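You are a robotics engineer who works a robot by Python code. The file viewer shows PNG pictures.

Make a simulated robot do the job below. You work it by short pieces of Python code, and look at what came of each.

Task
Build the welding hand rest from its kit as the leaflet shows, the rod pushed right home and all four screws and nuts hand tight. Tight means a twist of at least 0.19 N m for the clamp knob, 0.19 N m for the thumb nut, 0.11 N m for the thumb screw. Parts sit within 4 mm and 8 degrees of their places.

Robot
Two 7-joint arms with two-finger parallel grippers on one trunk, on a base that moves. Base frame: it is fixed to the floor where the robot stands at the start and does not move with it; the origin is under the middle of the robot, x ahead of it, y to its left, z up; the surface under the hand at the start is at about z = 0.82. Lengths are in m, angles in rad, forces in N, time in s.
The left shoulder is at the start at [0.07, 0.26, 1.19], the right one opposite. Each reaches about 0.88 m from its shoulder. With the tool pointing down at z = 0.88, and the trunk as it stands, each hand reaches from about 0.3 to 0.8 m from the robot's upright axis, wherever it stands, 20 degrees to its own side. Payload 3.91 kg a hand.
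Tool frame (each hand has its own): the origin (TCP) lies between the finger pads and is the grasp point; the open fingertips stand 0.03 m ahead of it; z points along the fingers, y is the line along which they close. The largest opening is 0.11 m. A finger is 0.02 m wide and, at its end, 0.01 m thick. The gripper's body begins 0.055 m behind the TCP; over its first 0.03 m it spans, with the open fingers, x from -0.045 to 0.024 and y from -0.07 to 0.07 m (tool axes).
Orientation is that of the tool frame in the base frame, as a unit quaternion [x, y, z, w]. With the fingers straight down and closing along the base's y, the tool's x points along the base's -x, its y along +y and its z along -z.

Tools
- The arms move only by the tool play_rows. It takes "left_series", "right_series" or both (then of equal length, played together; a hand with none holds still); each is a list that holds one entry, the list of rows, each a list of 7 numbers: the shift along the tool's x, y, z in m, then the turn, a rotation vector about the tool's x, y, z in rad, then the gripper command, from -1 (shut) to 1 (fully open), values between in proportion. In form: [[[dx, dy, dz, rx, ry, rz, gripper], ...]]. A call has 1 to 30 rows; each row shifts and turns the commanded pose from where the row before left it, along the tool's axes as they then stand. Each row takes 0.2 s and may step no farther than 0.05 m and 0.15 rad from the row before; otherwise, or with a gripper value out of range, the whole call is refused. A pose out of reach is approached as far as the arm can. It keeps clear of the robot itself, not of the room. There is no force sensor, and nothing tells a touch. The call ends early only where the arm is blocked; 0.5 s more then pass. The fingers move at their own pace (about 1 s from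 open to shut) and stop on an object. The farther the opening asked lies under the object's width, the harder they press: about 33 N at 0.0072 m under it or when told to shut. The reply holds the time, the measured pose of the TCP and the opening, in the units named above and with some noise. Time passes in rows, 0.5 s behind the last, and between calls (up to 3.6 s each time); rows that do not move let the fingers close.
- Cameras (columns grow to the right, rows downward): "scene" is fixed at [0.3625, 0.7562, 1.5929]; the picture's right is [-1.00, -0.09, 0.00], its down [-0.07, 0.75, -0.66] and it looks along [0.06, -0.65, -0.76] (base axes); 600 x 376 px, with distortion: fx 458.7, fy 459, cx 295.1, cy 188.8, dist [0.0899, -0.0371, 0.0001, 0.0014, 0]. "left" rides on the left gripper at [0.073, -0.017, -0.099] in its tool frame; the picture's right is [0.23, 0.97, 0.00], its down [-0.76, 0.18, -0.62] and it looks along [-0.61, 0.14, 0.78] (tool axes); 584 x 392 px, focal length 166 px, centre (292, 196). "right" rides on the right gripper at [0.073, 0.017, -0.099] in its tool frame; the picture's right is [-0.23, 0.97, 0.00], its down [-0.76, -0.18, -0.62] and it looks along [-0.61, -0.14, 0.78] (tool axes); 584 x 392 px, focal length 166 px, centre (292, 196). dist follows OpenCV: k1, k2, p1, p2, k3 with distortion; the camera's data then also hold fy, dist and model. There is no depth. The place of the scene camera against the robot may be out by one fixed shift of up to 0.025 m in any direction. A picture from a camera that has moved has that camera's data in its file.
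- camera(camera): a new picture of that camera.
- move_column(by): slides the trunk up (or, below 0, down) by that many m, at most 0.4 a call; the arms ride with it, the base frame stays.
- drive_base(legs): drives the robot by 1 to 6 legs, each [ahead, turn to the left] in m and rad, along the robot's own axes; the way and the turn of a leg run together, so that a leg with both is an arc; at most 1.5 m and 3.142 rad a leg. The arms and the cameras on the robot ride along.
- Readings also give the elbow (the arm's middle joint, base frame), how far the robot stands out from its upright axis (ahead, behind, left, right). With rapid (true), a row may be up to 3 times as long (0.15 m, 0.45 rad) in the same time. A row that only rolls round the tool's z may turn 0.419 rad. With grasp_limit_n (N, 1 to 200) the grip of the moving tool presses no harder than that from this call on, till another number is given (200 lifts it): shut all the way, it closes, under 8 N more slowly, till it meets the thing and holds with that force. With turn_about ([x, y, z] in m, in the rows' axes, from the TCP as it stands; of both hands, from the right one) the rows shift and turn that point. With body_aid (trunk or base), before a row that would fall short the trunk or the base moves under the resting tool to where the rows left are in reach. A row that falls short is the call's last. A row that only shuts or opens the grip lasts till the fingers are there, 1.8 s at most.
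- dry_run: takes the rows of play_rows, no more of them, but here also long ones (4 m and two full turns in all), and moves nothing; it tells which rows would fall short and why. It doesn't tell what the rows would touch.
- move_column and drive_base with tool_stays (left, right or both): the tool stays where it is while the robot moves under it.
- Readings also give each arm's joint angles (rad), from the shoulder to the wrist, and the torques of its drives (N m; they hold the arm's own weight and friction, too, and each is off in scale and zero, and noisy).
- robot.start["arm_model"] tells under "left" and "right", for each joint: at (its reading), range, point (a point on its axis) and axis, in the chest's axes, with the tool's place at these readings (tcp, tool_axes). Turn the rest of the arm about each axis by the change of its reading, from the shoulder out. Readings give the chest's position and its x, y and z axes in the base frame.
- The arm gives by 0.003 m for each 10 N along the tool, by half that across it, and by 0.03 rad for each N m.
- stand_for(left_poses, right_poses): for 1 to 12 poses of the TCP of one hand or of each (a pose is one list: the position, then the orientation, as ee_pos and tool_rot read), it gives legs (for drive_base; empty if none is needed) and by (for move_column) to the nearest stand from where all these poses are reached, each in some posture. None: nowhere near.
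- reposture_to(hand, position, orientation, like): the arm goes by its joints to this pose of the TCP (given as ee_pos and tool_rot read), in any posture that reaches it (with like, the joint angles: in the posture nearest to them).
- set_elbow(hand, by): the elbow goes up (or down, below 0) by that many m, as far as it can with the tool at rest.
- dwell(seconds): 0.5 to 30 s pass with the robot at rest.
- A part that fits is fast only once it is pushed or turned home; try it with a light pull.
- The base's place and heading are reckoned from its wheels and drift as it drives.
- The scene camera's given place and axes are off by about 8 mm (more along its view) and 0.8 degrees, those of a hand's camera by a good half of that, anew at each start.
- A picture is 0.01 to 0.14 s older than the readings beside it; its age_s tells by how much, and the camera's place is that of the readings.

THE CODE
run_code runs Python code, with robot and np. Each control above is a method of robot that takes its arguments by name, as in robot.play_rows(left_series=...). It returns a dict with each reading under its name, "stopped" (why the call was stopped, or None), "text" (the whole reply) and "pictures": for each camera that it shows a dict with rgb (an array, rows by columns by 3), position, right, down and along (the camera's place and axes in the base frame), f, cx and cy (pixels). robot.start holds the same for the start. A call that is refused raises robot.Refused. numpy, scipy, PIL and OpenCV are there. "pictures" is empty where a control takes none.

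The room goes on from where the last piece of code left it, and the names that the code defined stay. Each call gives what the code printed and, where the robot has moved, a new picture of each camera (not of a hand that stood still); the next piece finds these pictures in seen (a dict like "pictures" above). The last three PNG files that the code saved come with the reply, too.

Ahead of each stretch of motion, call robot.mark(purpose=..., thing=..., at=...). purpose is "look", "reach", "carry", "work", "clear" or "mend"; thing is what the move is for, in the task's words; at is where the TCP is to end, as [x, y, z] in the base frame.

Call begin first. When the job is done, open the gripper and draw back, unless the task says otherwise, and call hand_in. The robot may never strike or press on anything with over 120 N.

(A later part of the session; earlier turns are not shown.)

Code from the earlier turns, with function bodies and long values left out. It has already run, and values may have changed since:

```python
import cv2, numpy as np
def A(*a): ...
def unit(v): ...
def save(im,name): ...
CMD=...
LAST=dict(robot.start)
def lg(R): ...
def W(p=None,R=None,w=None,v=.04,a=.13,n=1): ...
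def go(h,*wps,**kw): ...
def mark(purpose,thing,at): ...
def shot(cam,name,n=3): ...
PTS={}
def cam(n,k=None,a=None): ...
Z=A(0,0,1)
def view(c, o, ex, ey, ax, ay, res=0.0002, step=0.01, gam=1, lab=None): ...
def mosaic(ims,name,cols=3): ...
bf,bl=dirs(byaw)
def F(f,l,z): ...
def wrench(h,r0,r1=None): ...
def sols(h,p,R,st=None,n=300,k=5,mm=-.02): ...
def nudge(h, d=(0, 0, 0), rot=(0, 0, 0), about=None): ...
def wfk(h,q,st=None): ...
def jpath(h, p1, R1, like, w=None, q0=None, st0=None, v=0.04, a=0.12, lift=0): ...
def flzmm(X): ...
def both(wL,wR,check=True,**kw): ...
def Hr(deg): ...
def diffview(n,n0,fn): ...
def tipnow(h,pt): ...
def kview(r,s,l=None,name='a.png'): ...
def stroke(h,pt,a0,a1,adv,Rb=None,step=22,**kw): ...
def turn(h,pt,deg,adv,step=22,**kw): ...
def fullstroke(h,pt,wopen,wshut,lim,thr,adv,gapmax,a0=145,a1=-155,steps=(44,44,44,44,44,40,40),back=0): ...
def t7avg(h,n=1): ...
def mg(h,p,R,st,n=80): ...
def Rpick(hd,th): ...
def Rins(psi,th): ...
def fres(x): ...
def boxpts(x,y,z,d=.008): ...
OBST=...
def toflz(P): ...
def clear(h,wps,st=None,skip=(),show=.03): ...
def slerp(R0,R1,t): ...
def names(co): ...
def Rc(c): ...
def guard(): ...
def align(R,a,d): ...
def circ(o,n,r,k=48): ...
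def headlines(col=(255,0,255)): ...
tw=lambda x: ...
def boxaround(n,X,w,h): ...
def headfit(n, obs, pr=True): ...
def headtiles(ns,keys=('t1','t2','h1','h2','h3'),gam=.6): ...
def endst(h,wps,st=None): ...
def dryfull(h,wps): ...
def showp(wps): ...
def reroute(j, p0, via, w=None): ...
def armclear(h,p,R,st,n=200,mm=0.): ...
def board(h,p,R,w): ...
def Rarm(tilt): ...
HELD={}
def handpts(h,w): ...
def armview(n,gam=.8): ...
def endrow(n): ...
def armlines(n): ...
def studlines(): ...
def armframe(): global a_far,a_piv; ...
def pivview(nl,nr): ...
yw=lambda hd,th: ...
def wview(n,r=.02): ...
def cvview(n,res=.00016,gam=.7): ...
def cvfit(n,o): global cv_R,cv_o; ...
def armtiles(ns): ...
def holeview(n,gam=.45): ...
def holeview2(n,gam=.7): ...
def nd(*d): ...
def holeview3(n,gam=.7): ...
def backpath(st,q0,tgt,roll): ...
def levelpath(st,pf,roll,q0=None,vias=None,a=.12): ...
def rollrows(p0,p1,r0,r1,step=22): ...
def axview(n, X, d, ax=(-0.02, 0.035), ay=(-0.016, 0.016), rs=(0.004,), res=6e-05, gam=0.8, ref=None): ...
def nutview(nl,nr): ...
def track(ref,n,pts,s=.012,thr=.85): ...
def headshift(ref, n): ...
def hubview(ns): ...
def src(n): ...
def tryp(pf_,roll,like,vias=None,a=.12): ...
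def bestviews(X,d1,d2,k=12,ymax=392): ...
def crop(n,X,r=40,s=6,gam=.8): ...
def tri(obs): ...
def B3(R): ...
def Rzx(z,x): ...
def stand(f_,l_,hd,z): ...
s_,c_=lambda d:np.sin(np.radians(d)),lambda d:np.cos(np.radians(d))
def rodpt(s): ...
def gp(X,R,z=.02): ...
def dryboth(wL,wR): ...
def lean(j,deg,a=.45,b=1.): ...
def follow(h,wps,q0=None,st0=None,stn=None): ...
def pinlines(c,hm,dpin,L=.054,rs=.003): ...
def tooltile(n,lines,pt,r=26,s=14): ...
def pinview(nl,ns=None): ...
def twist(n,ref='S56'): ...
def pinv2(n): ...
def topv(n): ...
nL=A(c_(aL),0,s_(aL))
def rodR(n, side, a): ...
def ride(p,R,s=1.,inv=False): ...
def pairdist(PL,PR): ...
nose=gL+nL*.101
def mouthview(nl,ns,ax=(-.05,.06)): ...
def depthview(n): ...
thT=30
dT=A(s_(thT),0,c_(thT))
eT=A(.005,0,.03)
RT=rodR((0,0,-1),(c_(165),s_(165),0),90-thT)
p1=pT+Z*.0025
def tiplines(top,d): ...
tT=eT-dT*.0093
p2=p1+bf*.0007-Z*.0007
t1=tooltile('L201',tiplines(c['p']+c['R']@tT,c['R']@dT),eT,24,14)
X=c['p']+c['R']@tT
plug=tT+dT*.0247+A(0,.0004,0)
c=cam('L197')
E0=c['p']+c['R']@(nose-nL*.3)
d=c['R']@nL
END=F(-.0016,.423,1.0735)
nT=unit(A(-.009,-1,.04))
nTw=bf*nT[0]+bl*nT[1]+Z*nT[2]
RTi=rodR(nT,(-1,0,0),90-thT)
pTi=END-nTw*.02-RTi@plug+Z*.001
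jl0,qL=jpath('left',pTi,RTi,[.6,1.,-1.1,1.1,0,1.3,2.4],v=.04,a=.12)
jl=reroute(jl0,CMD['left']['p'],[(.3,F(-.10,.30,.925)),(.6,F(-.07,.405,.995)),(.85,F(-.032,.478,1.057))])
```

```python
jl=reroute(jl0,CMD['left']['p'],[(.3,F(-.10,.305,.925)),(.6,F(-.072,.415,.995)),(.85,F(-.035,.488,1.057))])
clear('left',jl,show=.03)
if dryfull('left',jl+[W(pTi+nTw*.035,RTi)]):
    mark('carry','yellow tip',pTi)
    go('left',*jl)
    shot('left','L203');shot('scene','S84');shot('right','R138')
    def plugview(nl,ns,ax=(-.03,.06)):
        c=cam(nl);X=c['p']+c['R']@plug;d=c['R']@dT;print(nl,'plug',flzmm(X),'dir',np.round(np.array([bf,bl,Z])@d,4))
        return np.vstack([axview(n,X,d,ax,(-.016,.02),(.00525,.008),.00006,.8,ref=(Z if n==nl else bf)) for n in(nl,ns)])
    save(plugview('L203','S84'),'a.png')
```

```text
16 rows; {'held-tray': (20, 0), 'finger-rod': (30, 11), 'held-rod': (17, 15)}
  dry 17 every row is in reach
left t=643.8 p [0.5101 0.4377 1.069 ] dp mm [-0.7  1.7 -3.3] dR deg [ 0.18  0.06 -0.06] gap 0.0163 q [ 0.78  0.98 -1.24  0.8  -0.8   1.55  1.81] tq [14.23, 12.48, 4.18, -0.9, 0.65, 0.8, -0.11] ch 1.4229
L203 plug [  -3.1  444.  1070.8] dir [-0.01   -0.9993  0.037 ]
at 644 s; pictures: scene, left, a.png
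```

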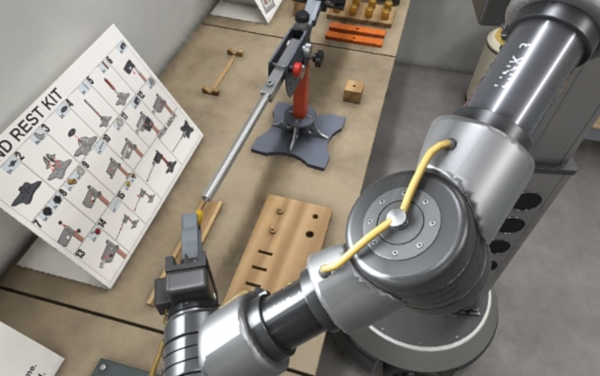

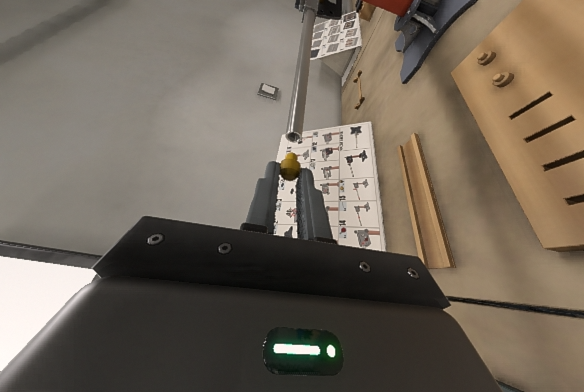

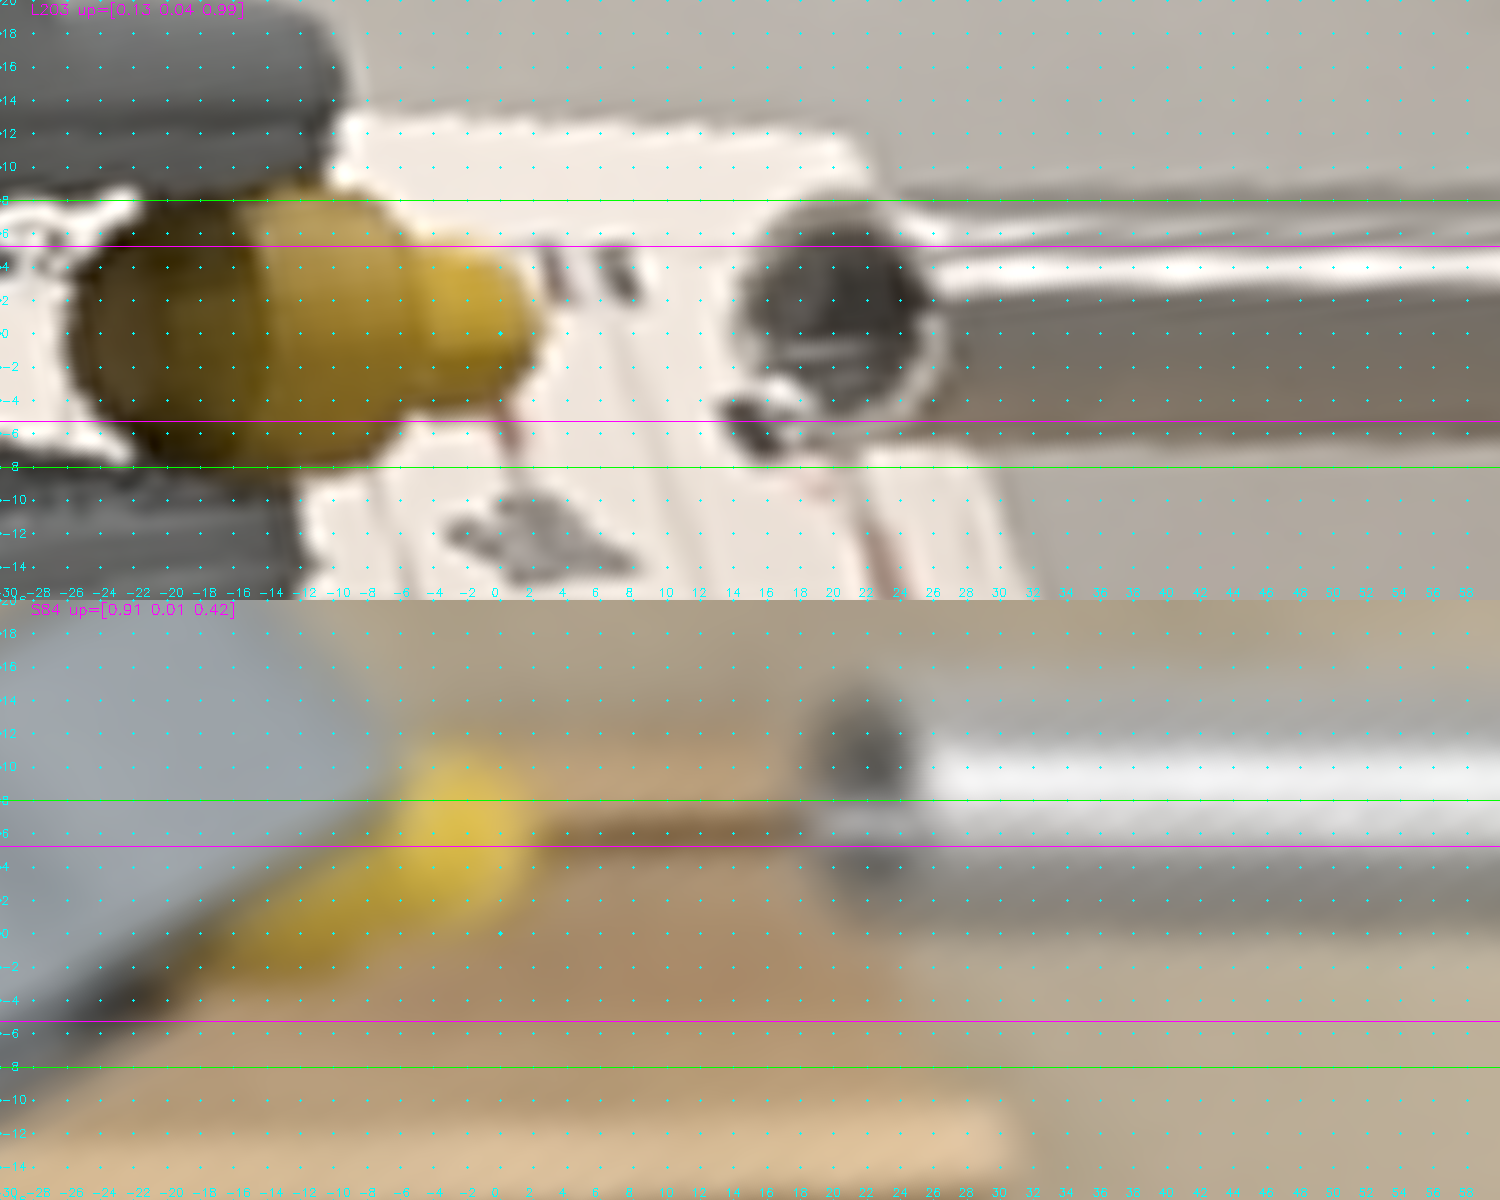

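```python
dI=CMD['left']['R']@dT
a_=nudge('left',(2.2,0,0))
go('left',W(a_[0]+dI*.0172,a_[1],v=.006))
shot('left','L204');shot('scene','S85')
save(plugview('L204','S85',(-.03,.04)),'a.png')
```

```text
left t=645.0 p [0.5092 0.4195 1.0702] dp mm [ 0.6  0.7 -2.8] dR deg [0.17 0.15 0.02] gap 0.0163 q [ 0.72  0.98 -1.12  0.88 -0.88  1.46  1.77] tq [14.62, 12.61, 4.79, -0.38, 0.61, 0.79, -0.2] ch 1.4229
L204 plug [   0.6  427.  1071.2] dir [-0.0092 -0.9992  0.0382]
at 645 s; pictures: scene, left, a.png
```

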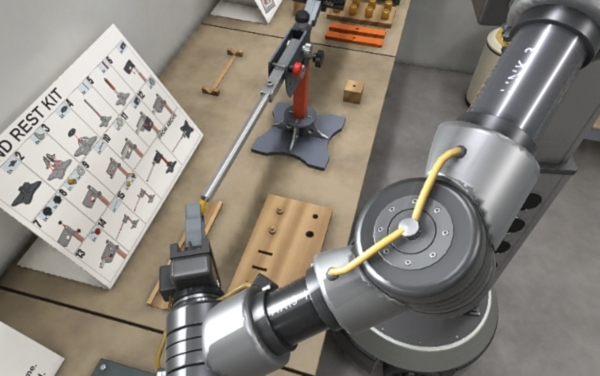

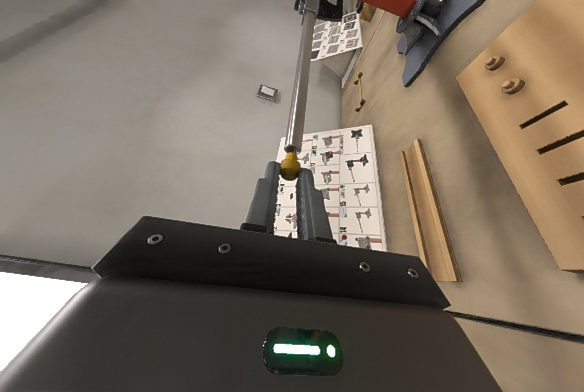

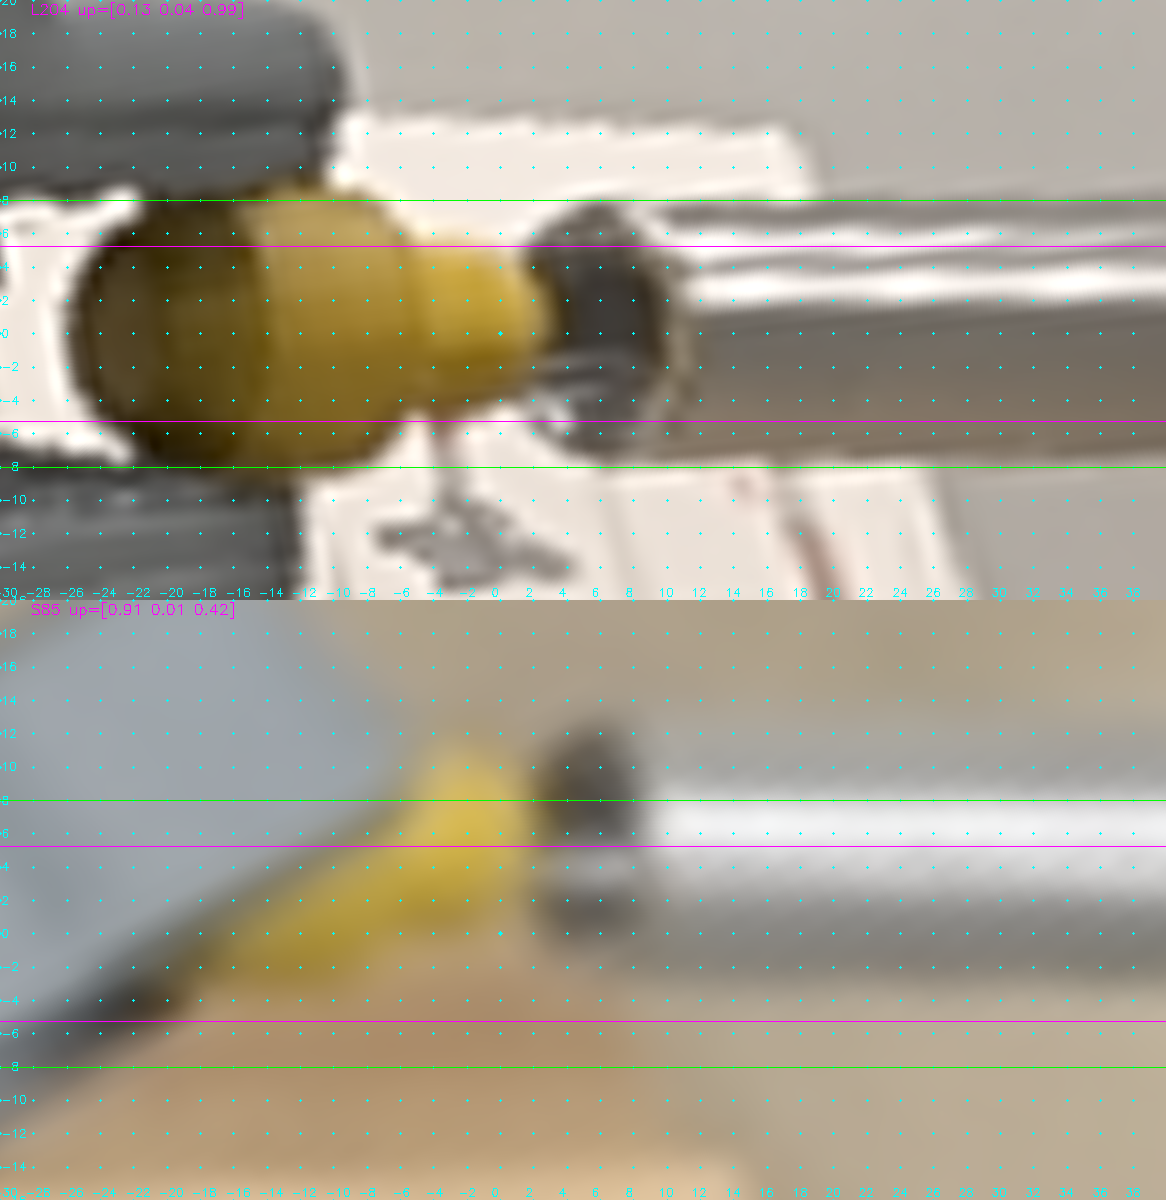

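```python
r0=dict(LAST);rr0=dict(LAST)
mark('work','yellow tip',CMD['left']['p']+dI*.017)
a_=nudge('left',(-.5,0,-.1))
both([W(a_[0]+dI*.002,a_[1],v=.003),W(a_[0]+dI*.0095,a_[1],v=.002)],[W(*nudge('right',(0,1.2,0)),v=.0025)],check=False)
wrench('left',r0);wrench('right',rr0)
shot('left','L205');shot('scene','S86');twist('S86','S85')
save(plugview('L205','S86',(-.03,.04)),'a.png')
```

```text
left t=646.5 p [0.505  0.4119 1.0702] dp mm [-0.7  2.1 -3.1] dR deg [ 0.28 -0.08  0.11] gap 0.0163 q [ 0.67  0.98 -1.04  0.92 -0.92  1.4   1.75] tq [14.2, 11.66, 4.56, 0.89, 0.45, 0.96, -0.1] ch 1.4228
right t=646.5 p [ 0.394  -0.0809  1.0917] dp mm [-2.5  1.5 -0.3] dR deg [-0.01 -0.25 -0.06] gap 0.0 q [ 0.72  0.87 -1.38  2.22 -0.3  -0.24 -2.25] tq [13.18, 5.35, 5.5, 3.75, 1.28, 0.41, -0.18] ch 1.4228
applied F(f,l,z) [-0.8 -2.8  0.9] M [-0.01  0.1  -0.01]
applied F(f,l,z) [ 0.1  1.3 -1.6] M [ 0.13 -0.03  0.  ]
S86 foot,cap,boss,end [[-0.3, 0.2], [0.4, -0.7], [-0.1, -0.5], [-0.1, -0.3]]
L205 plug [  -0.6  418.8 1072.1] dir [-0.0074 -0.9993  0.0355]
at 647 s; pictures: scene, left, a.png
```

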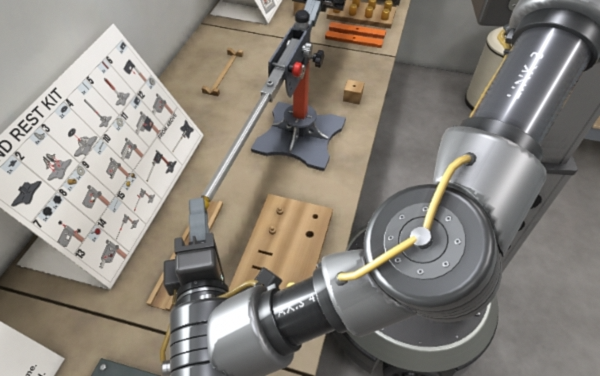

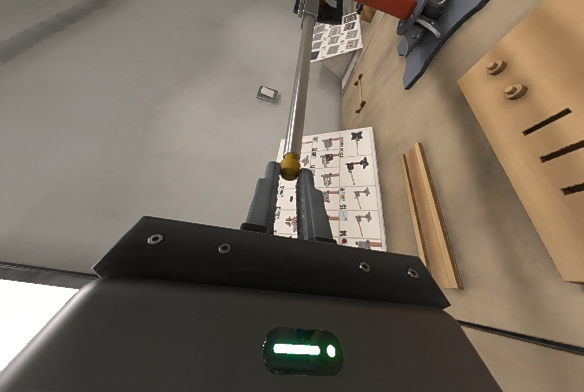

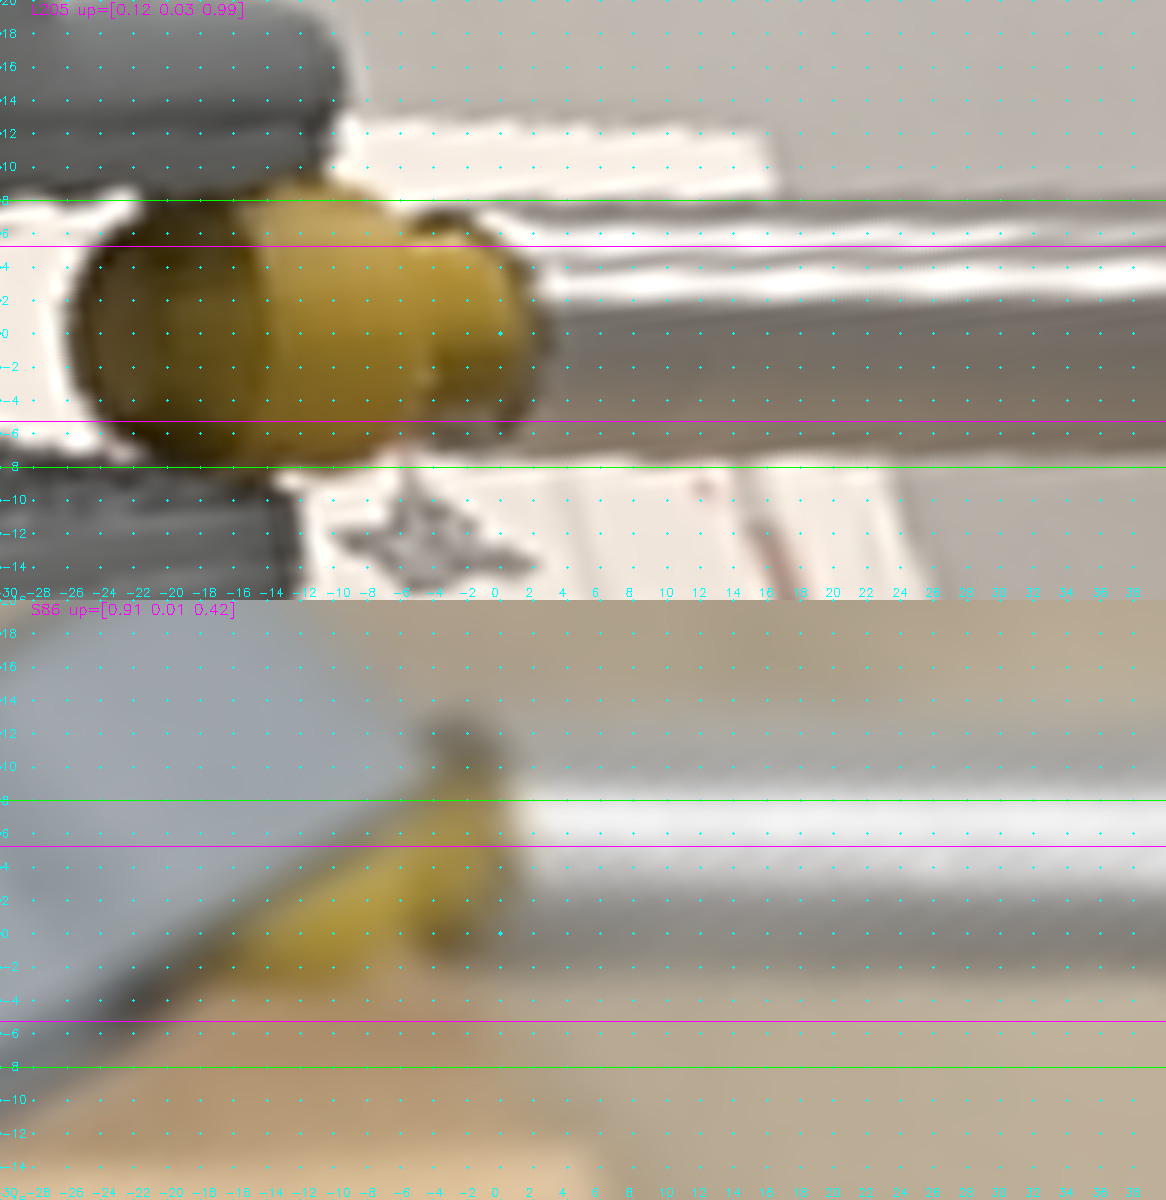

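```python
both([W(CMD['left']['p']+dI*.0065,CMD['left']['R'],v=.0015)],[W(*nudge('right',(0,2.5,0)),v=.0006)],check=False)
wrench('left',r0);wrench('right',rr0)
shot('left','L206');shot('scene','S87');twist('S87','S85')
save(plugview('L206','S87',(-.035,.03)),'a.png')
```

```text
left t=648.3 p [0.5039 0.4078 1.0723] dp mm [-0.2  4.3 -1.3] dR deg [-0.06  0.04  0.43] gap 0.0163 q [ 0.64  0.98 -0.98  0.94 -0.95  1.37  1.74] tq [14.03, 9.84, 3.97, 1.28, 0.38, 1.14, -0.13] ch 1.4229
right t=648.3 p [ 0.3941 -0.0807  1.0917] dp mm [-3.  -0.7 -0.3] dR deg [-0.15 -0.16 -0.01] gap 0.0 q [ 0.72  0.86 -1.38  2.22 -0.3  -0.24 -2.25] tq [14.16, 3.03, 6.16, 4.06, 1.59, 0.45, -0.05] ch 1.4229
applied F(f,l,z) [-0.5 -5.4  0.3] M [-0.21 -0.05  0.  ]
applied F(f,l,z) [ 0.9  7.5 -1.5] M [-0.12  0.09 -0.03]
S87 foot,cap,boss,end [[-0.0, -0.0], [0.5, -0.2], [0.0, -0.3], [0.0, -0.3]]
L206 plug [  -0.6  413.2 1073.2] dir [-0.0032 -0.9991  0.0422]
at 649 s; pictures: scene, left, a.png
```

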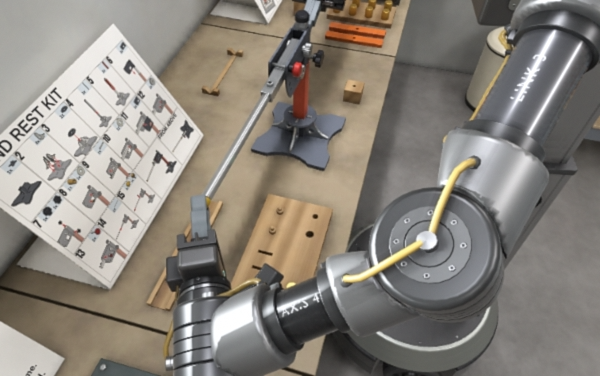

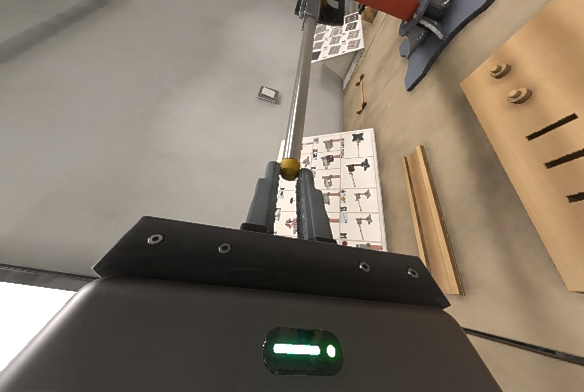

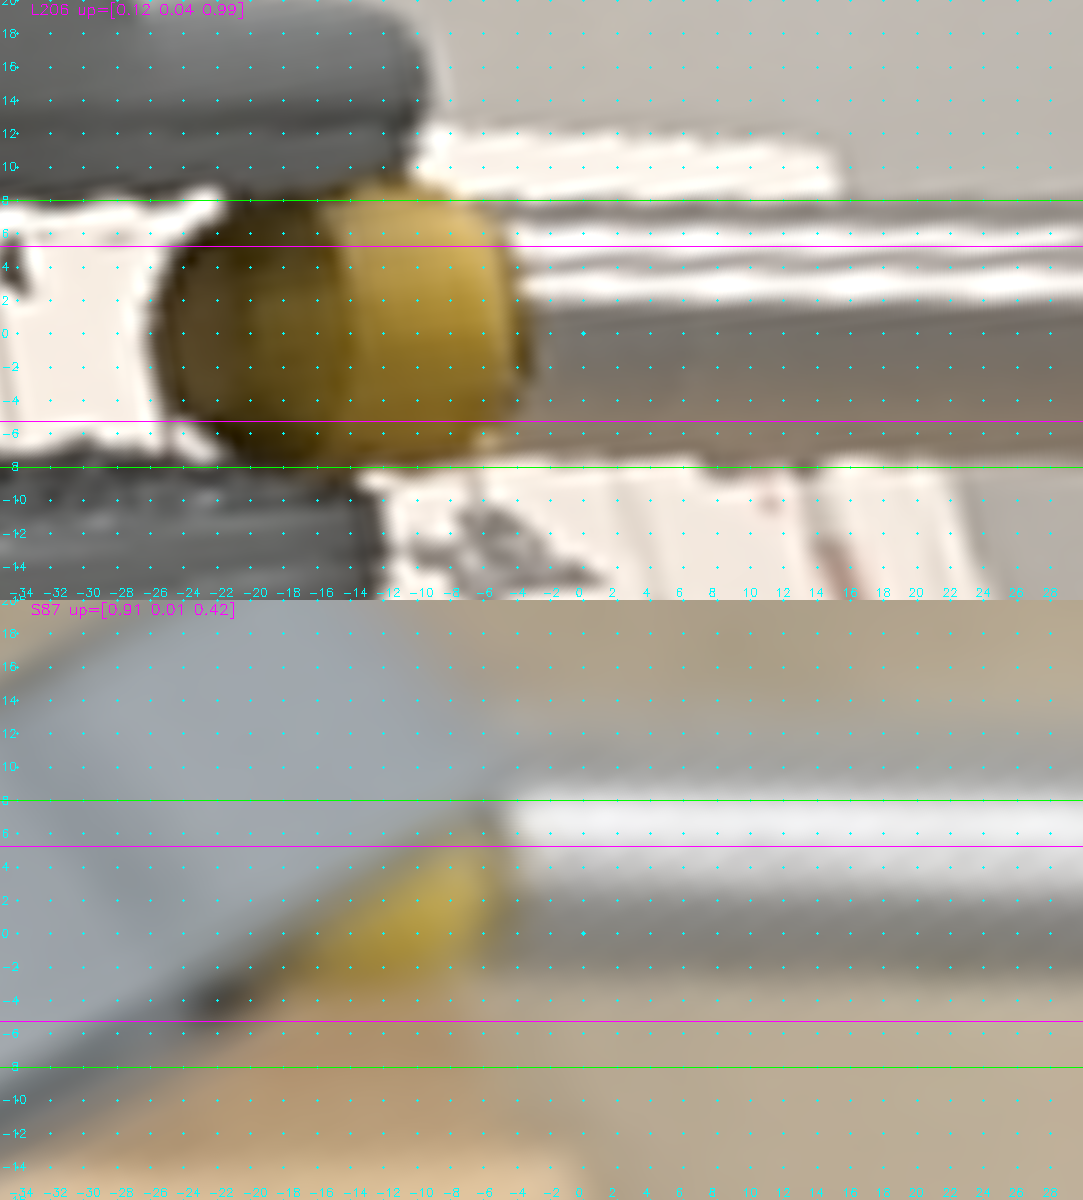

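```python
both([W(CMD['left']['p']+dI*.005,CMD['left']['R'],v=.0013)],[W(*nudge('right',(0,3,0)),v=.0008)],check=False)
wrench('left',r0);wrench('right',rr0)
shot('left','L207');shot('scene','S88');twist('S88','S85')
save(plugview('L207','S88',(-.035,.03)),'a.png')
```

```text
left t=649.7 p [0.5018 0.4059 1.0711] dp mm [-1.   7.3 -2.7] dR deg [0.02 0.06 0.6 ] gap 0.0163 q [ 0.62  0.98 -0.94  0.96 -0.96  1.35  1.74] tq [12.95, 6.72, 3.95, 5.1, -0.21, 1.19, -0.2] ch 1.4229
right t=649.7 p [ 0.3941 -0.0806  1.0918] dp mm [-3.8 -3.5 -0.2] dR deg [-0.15 -0.16 -0.01] gap 0.0 q [ 0.72  0.86 -1.37  2.22 -0.3  -0.25 -2.25] tq [13.63, -0.43, 6.36, 4.89, 2.08, 0.88, -0.15] ch 1.4229
applied F(f,l,z) [ -1.9 -14.6   2.4] M [0.15 0.08 0.04]
applied F(f,l,z) [-0.3 15.8 -2.8] M [-0.   -0.04 -0.08]
S88 foot,cap,boss,end [[-0.7, 0.3], [0.5, -0.2], [-0.0, -0.5], [-0.2, -0.2]]
L207 plug [  -1.5  411.6 1072.3] dir [ 0.0008 -0.9992  0.0393]
at 650 s; pictures: scene, a.png
```

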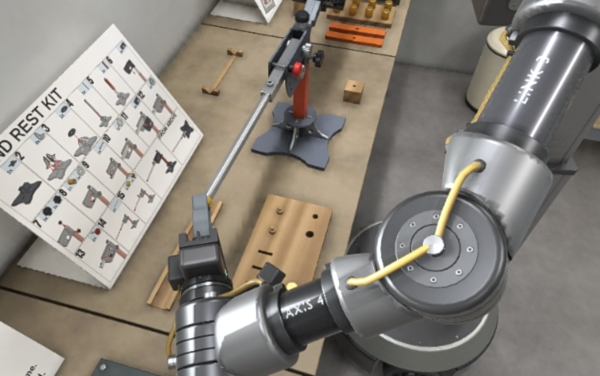

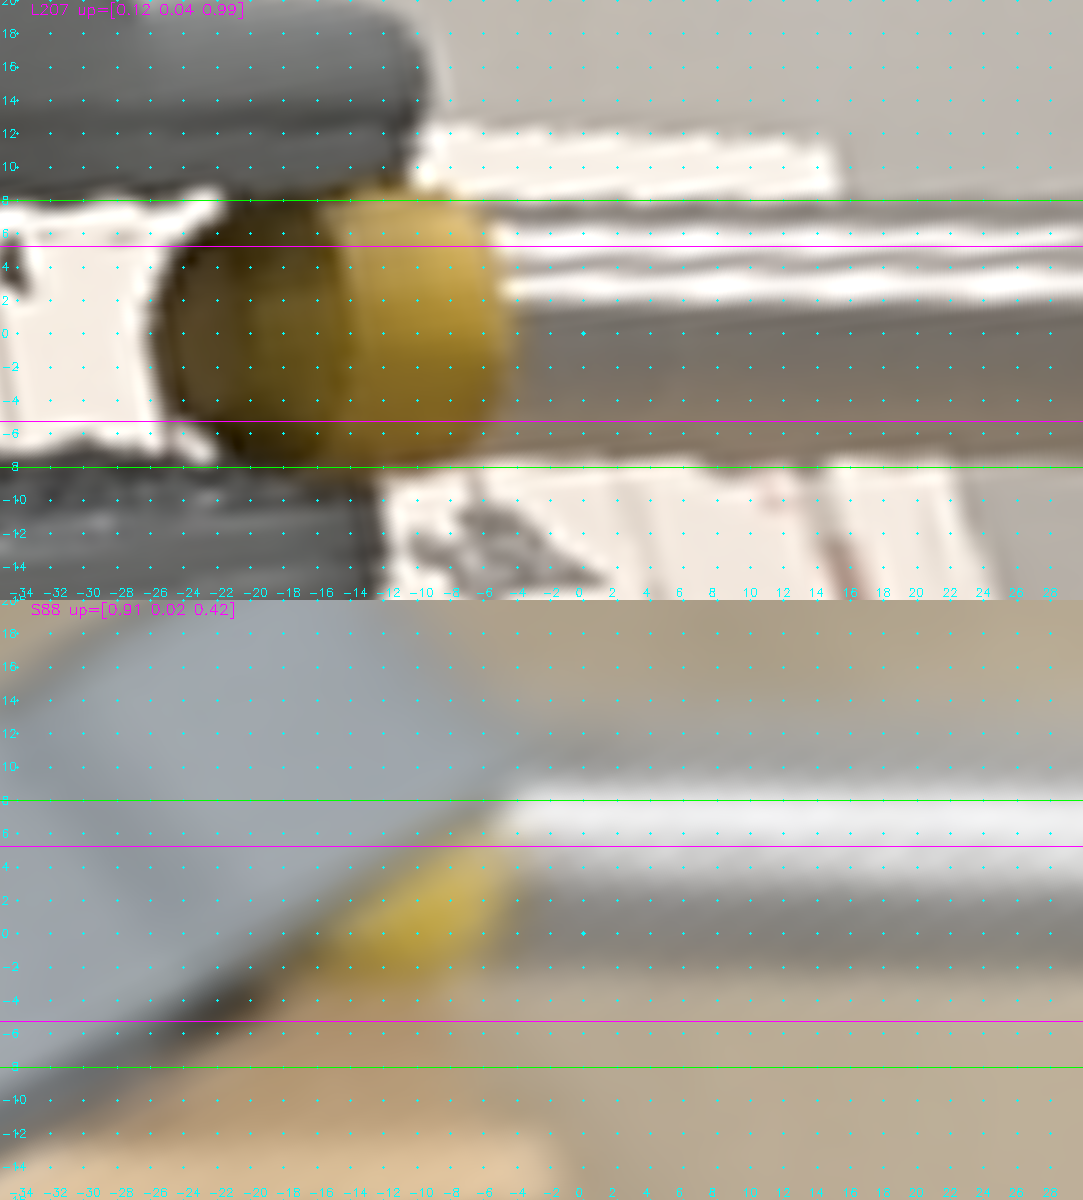

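```python
both([W(CMD['left']['p']+dI*.002,CMD['left']['R'],v=.001)],[W(*nudge('right',(0,1.5,0)),v=.0008)],check=False)
wrench('left',r0);wrench('right',rr0)
shot('left','L208');shot('scene','S89');twist('S89','S85')
c=cam('L207');X=c['p']+c['R']@plug;d=c['R']@dT
a_=cam('L207');b_=dict(a_,rgb=cam('L208')['rgb'])
save(np.vstack([view(k,X,d,Z,(-.035,.25),(-.02,.03),.00018,None,.8) for k in(a_,b_)]),'a.png');print(tipnow('left',plug),flzmm(cam('L208')['p']+cam('L208')['R']@plug))
```

```text
left t=650.4 p [0.5019 0.405  1.0729] dp mm [-0.5  8.3 -0.9] dR deg [0.17 0.16 0.68] gap 0.0163 q [ 0.61  0.98 -0.92  0.97 -0.97  1.34  1.74] tq [12.75, 4.96, 2.94, 6.36, -0.49, 1.45, -0.08] ch 1.4238
right t=650.4 p [ 0.3941 -0.0806  1.0918] dp mm [-4.1 -4.9 -0.2] dR deg [-0.15 -0.16 -0.01] gap 0.0 q [ 0.72  0.86 -1.37  2.22 -0.31 -0.25 -2.24] tq [14.65, -1.59, 6.31, 4.25, 2.4, 1.0, -0.15] ch 1.4238
applied F(f,l,z) [ -2.4 -18.4   2.9] M [ 0.03  0.13 -0.01]
applied F(f,l,z) [ 1.3 19.6 -3.9] M [0.07 0.06 0.13]
S89 foot,cap,boss,end [[-0.4, 0.2], [0.5, -0.2], [0.1, -0.8], [-0.2, -0.5]]
[  -2.   410.9 1074.1] [  -1.3  410.4 1073.8]
at 651 s; pictures: scene, a.png
```

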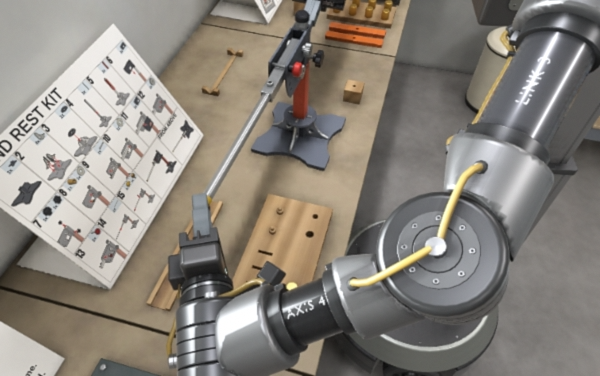

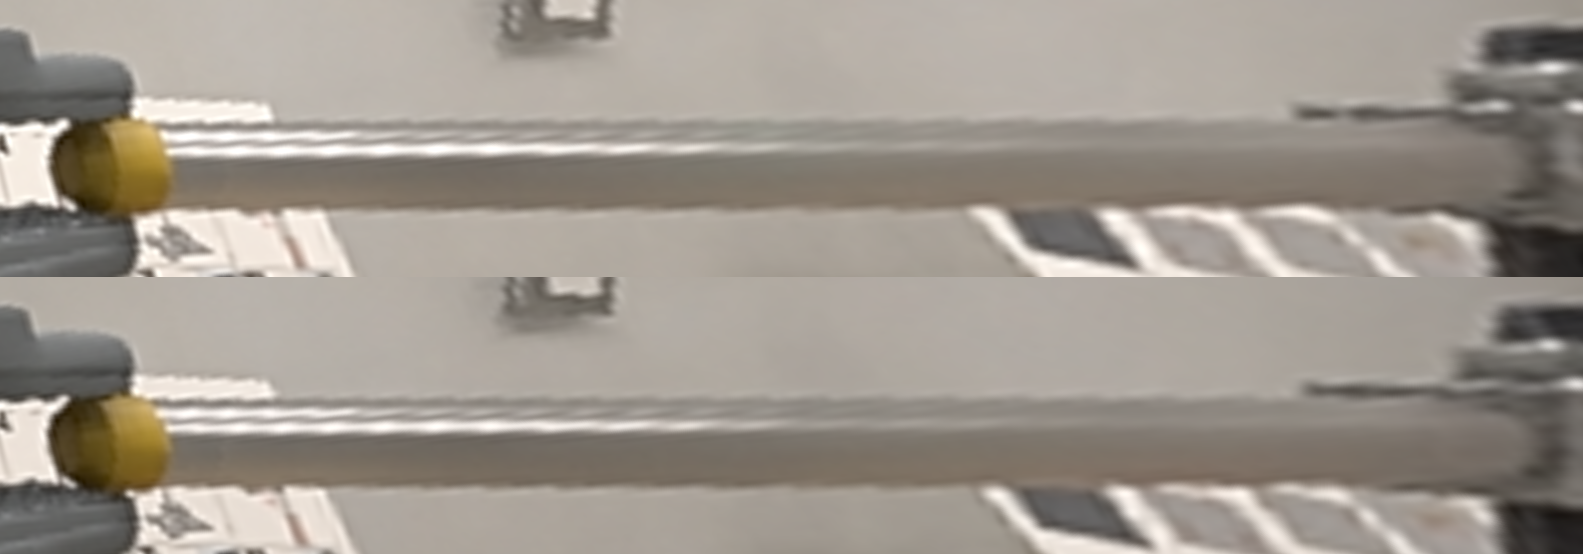

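```python
mark('clear','yellow tip',CMD['left']['p']-dI*.006)
both([W(CMD['left']['p']-dI*.0055,CMD['left']['R'],v=.003),W(w=.036,n=2)],[W(*nudge('right',(0,-6,0)),v=.003)],check=False)
del HELD['left']
wrench('left',r0);wrench('right',rr0)
shot('left','L209');shot('scene','S90');twist('S90','S85');shot('right','R139')
save(plugview('L209','S90',(-.035,.03)),'a.png')
# thumb screw, seen in the pictures taken at the tip's pick
TS=PTS['TS']-bf*.004-bl*.0005
mosaic([view(n,TS,-bl,bf,(-.02,.02),(-.02,.02),.0001,.005,.8) for n in('L199','L200','L202','L148')]+[view(n,TS,bf,Z,(-.02,.02),(-.02,.02),.0001,.005,.8) for n in('L199','L200','L202')],'b.png',4)
BOSS=F(-.003,.172,1.103)
for az in(0,90,180,270):
    R_=Rzx((0,0,-1),(c_(az),s_(az),0));print('camera azimuth',az);sols('left',TS+Z*.022,R_,k=3);print('  boss');sols('left',BOSS+Z*.04,R_,k=3)
```

```text
left t=651.6 p [0.5039 0.4028 1.0709] dp mm [ 0.1  0.8 -2.7] dR deg [-0.09  0.2   0.11] gap 0.0363 q [ 0.64  0.98 -0.97  0.96 -0.96  1.36  1.74] tq [14.75, 14.14, 4.67, -0.62, 0.66, 0.91, -0.07] ch 1.4237
right t=651.6 p [ 0.3966 -0.081   1.0909] dp mm [-0.2  0.5 -1.1] dR deg [-0.04 -0.2  -0.12] gap 0.0 q [ 0.72  0.86 -1.37  2.22 -0.3  -0.24 -2.25] tq [13.93, 4.34, 6.03, 4.24, 1.26, 0.46, -0.11] ch 1.4237
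applied F(f,l,z) [-1.1  2.   0.9] M [ 0.    0.14 -0.06]
applied F(f,l,z) [ 0.2  3.5 -0.5] M [-0.12  0.04  0.01]
S90 foot,cap,boss,end [[-0.6, 0.3], [-0.0, -0.0], [-0.5, 0.0], [-0.5, -0.2]]
L209 plug [  -0.4  409.5 1072.7] dir [-0.0076 -0.9991  0.0415]
camera azimuth 0
  m 0.26 [-0.05  0.04  0.29  1.76  0.32 -1.73  2.29] elbow z 1.04
  m 0.36 [ 0.62  0.96 -1.24  1.69 -1.1  -0.54 -1.31] elbow z 1.23
  m 0.64 [ 1.04  0.94 -1.92  1.72 -0.82 -0.41 -1.14] elbow z 1.29
  m 0.02 [ 1.37  0.76 -2.55  1.75 -0.47 -0.31 -0.94] elbow z 1.34
  boss
  m -0.02 [ 1.6   0.39 -1.67  2.1  -1.48 -0.02 -0.11] elbow z 1.43
  m 0.37 [ 1.86  0.31 -2.05  2.12 -1.1   0.04 -0.07] elbow z 1.51
  m 0.40 [ 1.88  0.3  -2.09  2.12 -1.06  0.04 -0.07] elbow z 1.52
  m -0.02 [ 2.16  0.04 -2.58  2.14 -0.48  0.1   0.01] elbow z 1.61
camera azimuth 90
  m 0.27 [-0.05  0.1   0.16  1.74  0.65 -1.74 -2.62] elbow z 1.05
  m 0.48 [ 0.79  0.97 -1.52  1.7  -0.99 -0.48  0.33] elbow z 1.26
  m 0.65 [ 1.03  0.94 -1.92  1.72 -0.82 -0.41  0.43] elbow z 1.29
  m -0.02 [ 1.38  0.75 -2.59  1.75 -0.44 -0.3   0.65] elbow z 1.34
  boss
  m -0.01 [ 1.6   0.38 -1.67  2.1  -1.48 -0.02  1.46] elbow z 1.43
  m 0.30 [ 1.82  0.33 -1.99  2.11 -1.17  0.03  1.49] elbow z 1.50
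  m 0.40 [ 1.88  0.3  -2.08  2.12 -1.07  0.04  1.5 ] elbow z 1.52
  m 0.02 [ 2.14  0.06 -2.55  2.14 -0.52  0.09  1.57] elbow z 1.61
camera azimuth 180
  m 0.27 [-0.05  0.04  0.28  1.76  0.34 -1.73 -0.86] elbow z 1.04
  m 0.41 [ 0.69  0.96 -1.35  1.69 -1.06 -0.52  1.86] elbow z 1.24
  m 0.63 [ 1.05  0.94 -1.94  1.72 -0.81 -0.41  2.  ] elbow z 1.29
  m -0.01 [ 1.38  0.75 -2.58  1.75 -0.45 -0.31  2.21] elbow z 1.34
  boss
  none, best -0.03
camera azimuth 270
  m 0.27 [-0.05  0.04  0.28  1.76  0.36 -1.73  0.7 ] elbow z 1.05
  m 0.18 [ 0.77  0.97 -1.5   1.7  -1.   -0.49 -2.82] elbow z 1.25
  m 0.36 [ 1.19  0.89 -2.19  1.74 -0.69 -0.36 -2.64] elbow z 1.31
  m -0.02 [ 1.38  0.75 -2.59  1.75 -0.44 -0.3  -2.5 ] elbow z 1.34
  boss
  m 0.01 [ 1.62  0.38 -1.7   2.1  -1.45 -0.01 -1.68] elbow z 1.44
  m 0.39 [ 1.9   0.29 -2.11  2.12 -1.04  0.05 -1.64] elbow z 1.53
  m 0.32 [ 1.98  0.24 -2.24  2.12 -0.89  0.06 -1.62] elbow z 1.55
  m 0.00 [ 2.15  0.05 -2.56  2.13 -0.51  0.1  -1.57] elbow z 1.61
at 653 s; pictures: scene, left, a.png, b.png
```

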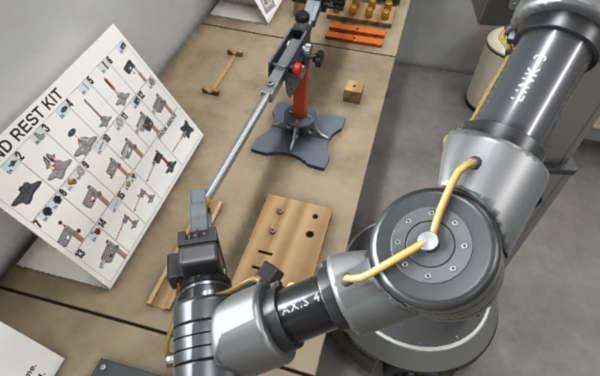

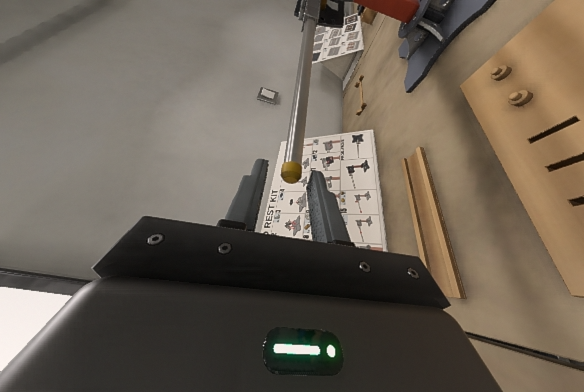

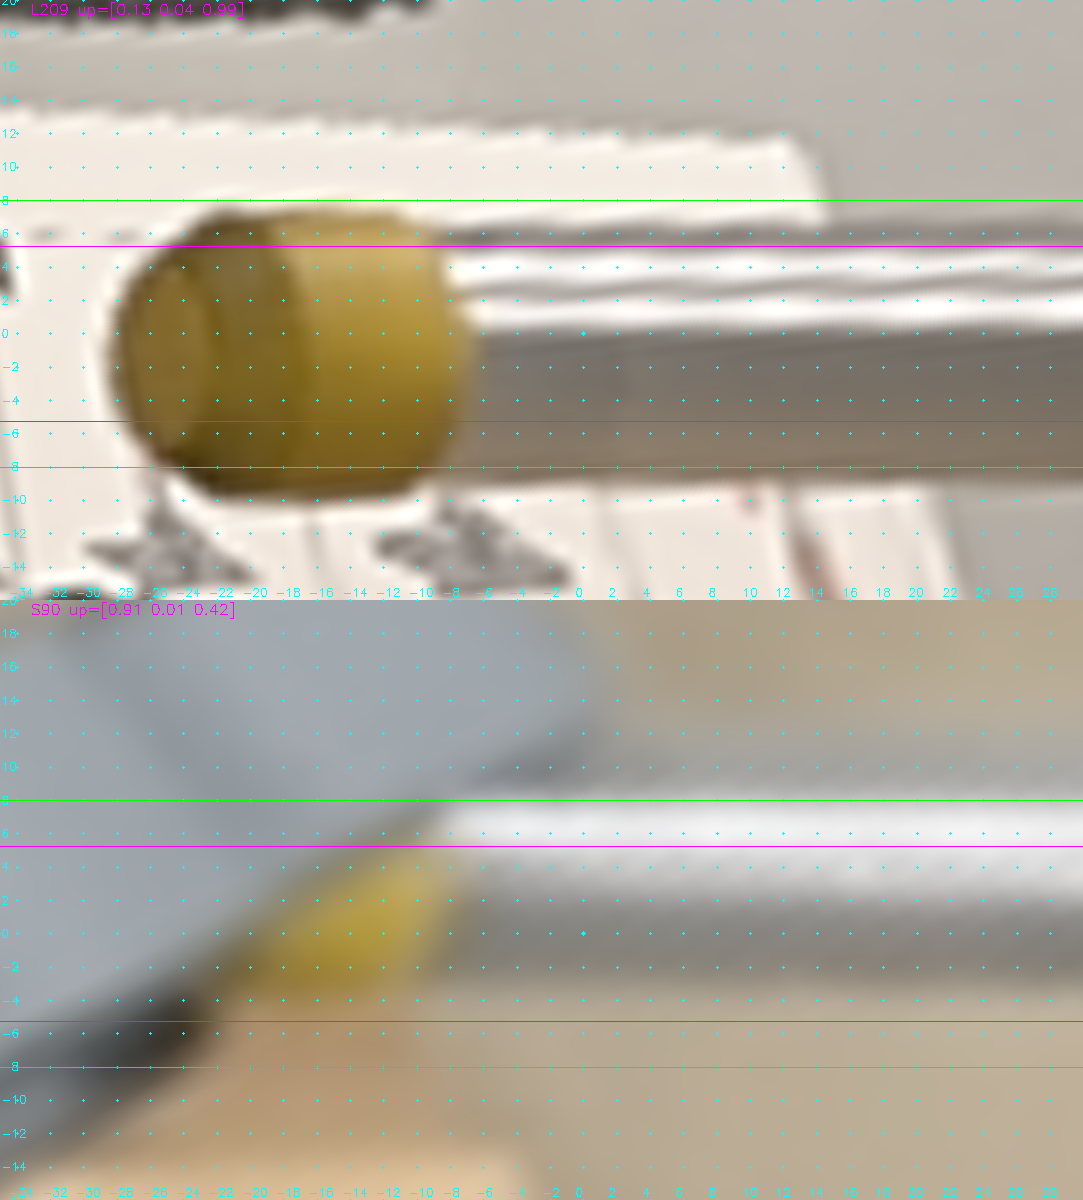

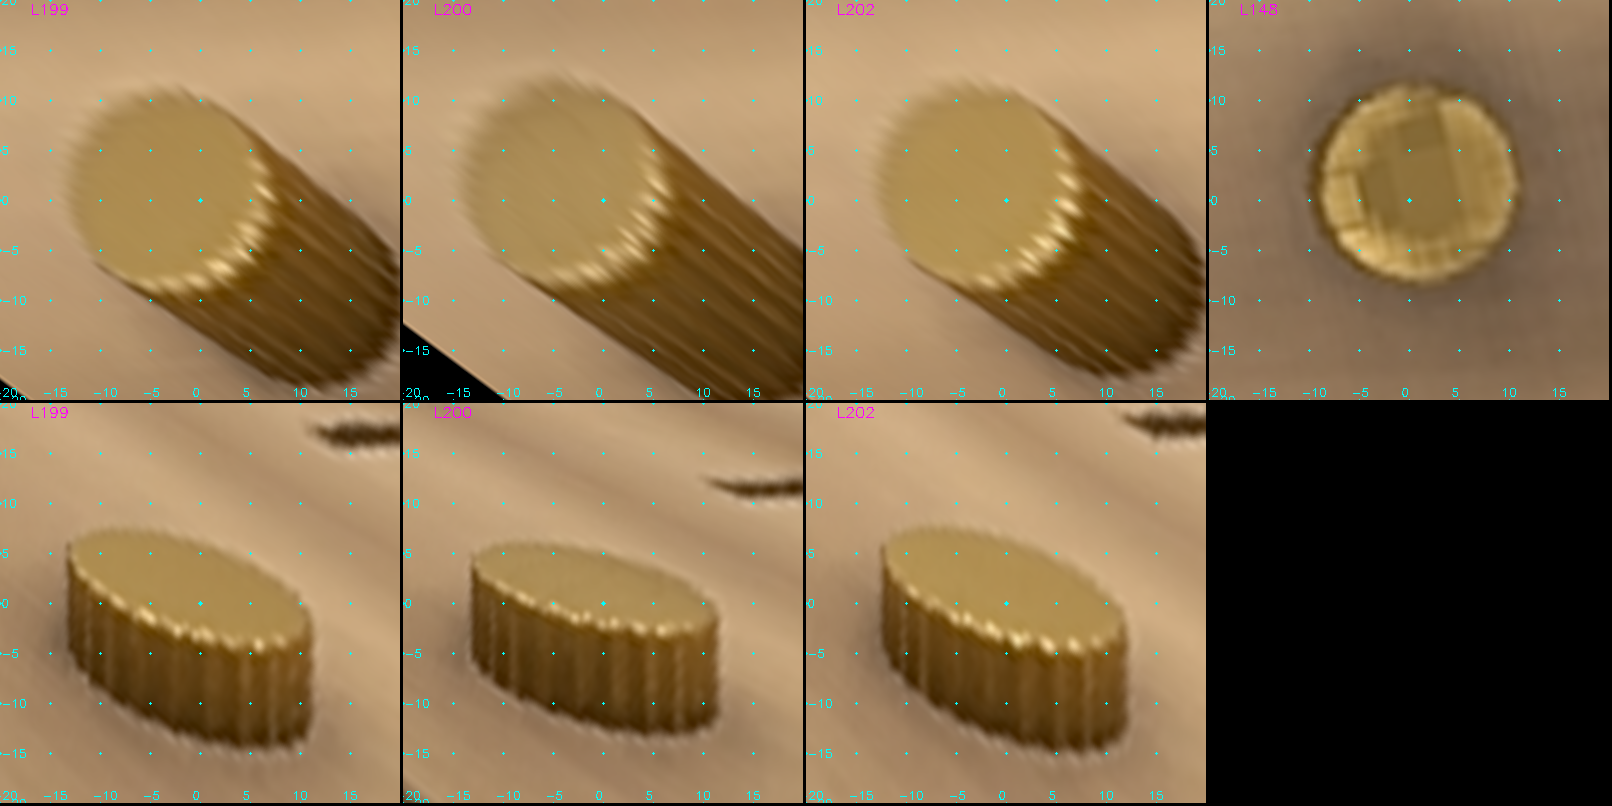

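```python
OBST['rod']=((-.012,.009),(.19,.44),(1.062,1.095));OBST.pop('TS',None)
TSn=TS-bf*.001+bl*.0005;TSn[2]=.8495
def Raz(az): return Rzx((0,0,-1),(c_(az),s_(az),0))
RS=Raz(150);pS=TSn+Z*.0222;hS=pS+Z*.024
bL=[W(CMD['left']['p']-CMD['left']['R'][:,2]*.028,CMD['left']['R'],v=.014)];eL=endst('left',bL)
jl0,qL=jpath('left',hS,RS,[.9,.95,-1.7,1.7,-.9,-.45,1.4],w=.034,st0=eL,v=.035,a=.12);print(np.round(qL,2));showp(jl0)
jl=reroute(jl0,eL['p'],[(.3,F(-.075,.485,1.02)),(.65,F(-.11,.44,.945))]);showp(jl)
clear('left',jl,st=eL,show=.06);dryfull('left',bL+jl+[W(pS,RS),W(pS+Z*.03,RS)])
```

```text
[ 0.94  1.   -1.69  1.79 -0.98 -0.45  1.47]
[ -24  458 1052] [ -26  441 1031] [ -31  426 1011] [-37 414 993] [-45 403 975] [-53 396 960] [-63 390 944] [-72 386 932] [-81 384 921] [-91 384 911] [-99 385 904] [-106  387  898] [-113  390  894] [-118  394  893] [-123  398  893] [-126  402  896]
[ -36  482 1063] [ -48  485 1052] [ -58  486 1041] [ -68  486 1030] [ -77  484 1018] [ -85  480 1004] [-92 472 990] [-98 462 976] [-104  452  962] [-108  443  949] [-112  436  939] [-116  428  929] [-119  421  919] [-122  415  911] [-124  408  903] [-126  402  896]
16 rows; {'finger-rod': (16, 0), 'body-rod': (46, 7), 'finger-tray': (28, 15), 'wrist-rod': (54, 13), 'finger-table': (46, 15)}
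  dry 20 every row is in reach
at 653 s; pictures: scene
```

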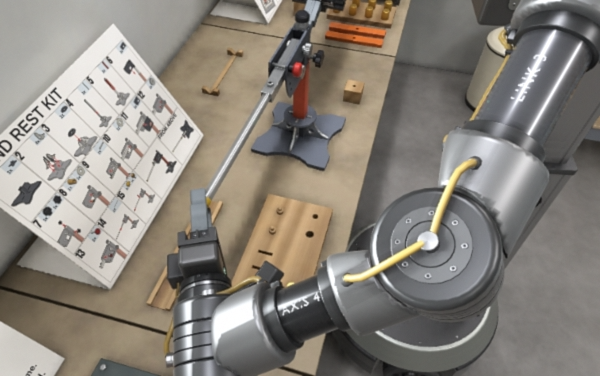

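```python
def jointclear(h,wps,k='rod'):
    q=follow(h,wps);P_=wfk(h,q)[2];b=np.array(OBST[k]);Y=toflz(P_[:,3:7].reshape(-1,3))
    d=np.linalg.norm(np.maximum(0,np.maximum(b[:,0]-Y,Y-b[:,1])),axis=1).reshape(len(q),4);print(k,np.round(d.min(0)*1e3));return d.min()
dm=jointclear('left',bL+jl+[W(pS,RS)])
if dm>.1:
    mark('reach','thumb screw',hS)
    go('left',*(bL+jl))
    shot('left','L210');shot('scene','S91');c=cam('L210')
    print(np.round(np.array([bf,bl,Z])@(c['p']-CMD['left']['p'])*1e3,1),np.round(np.degrees(lg(CMD['left']['R'].T@c['R'])),2))
    im=view(c,TSn,-bl,bf,(-.03,.03),(-.03,.03),.0001,.005,.8);cv2.circle(im,(300,300),100,(255,0,255),1)
    mosaic([im,crop('S91',F(0,.43,1.073),24,12)],'a.png')
```

```text
rod [322. 108. 102. 103.]
left t=656.8 p [0.3782 0.381  0.8949] dp mm [-1.1  0.5 -0.8] dR deg [ 0.06 -0.15 -0.09] gap 0.0341 q [ 1.08  0.98 -1.93  1.8  -0.86 -0.42  1.52] tq [13.27, 5.55, 3.73, 1.07, 0.43, -0.23, -0.17] ch 1.4273
[-0.8  0.2 -0.9] [-0.13 -0.05  0.08]
at 657 s; pictures: scene, left, a.png
```

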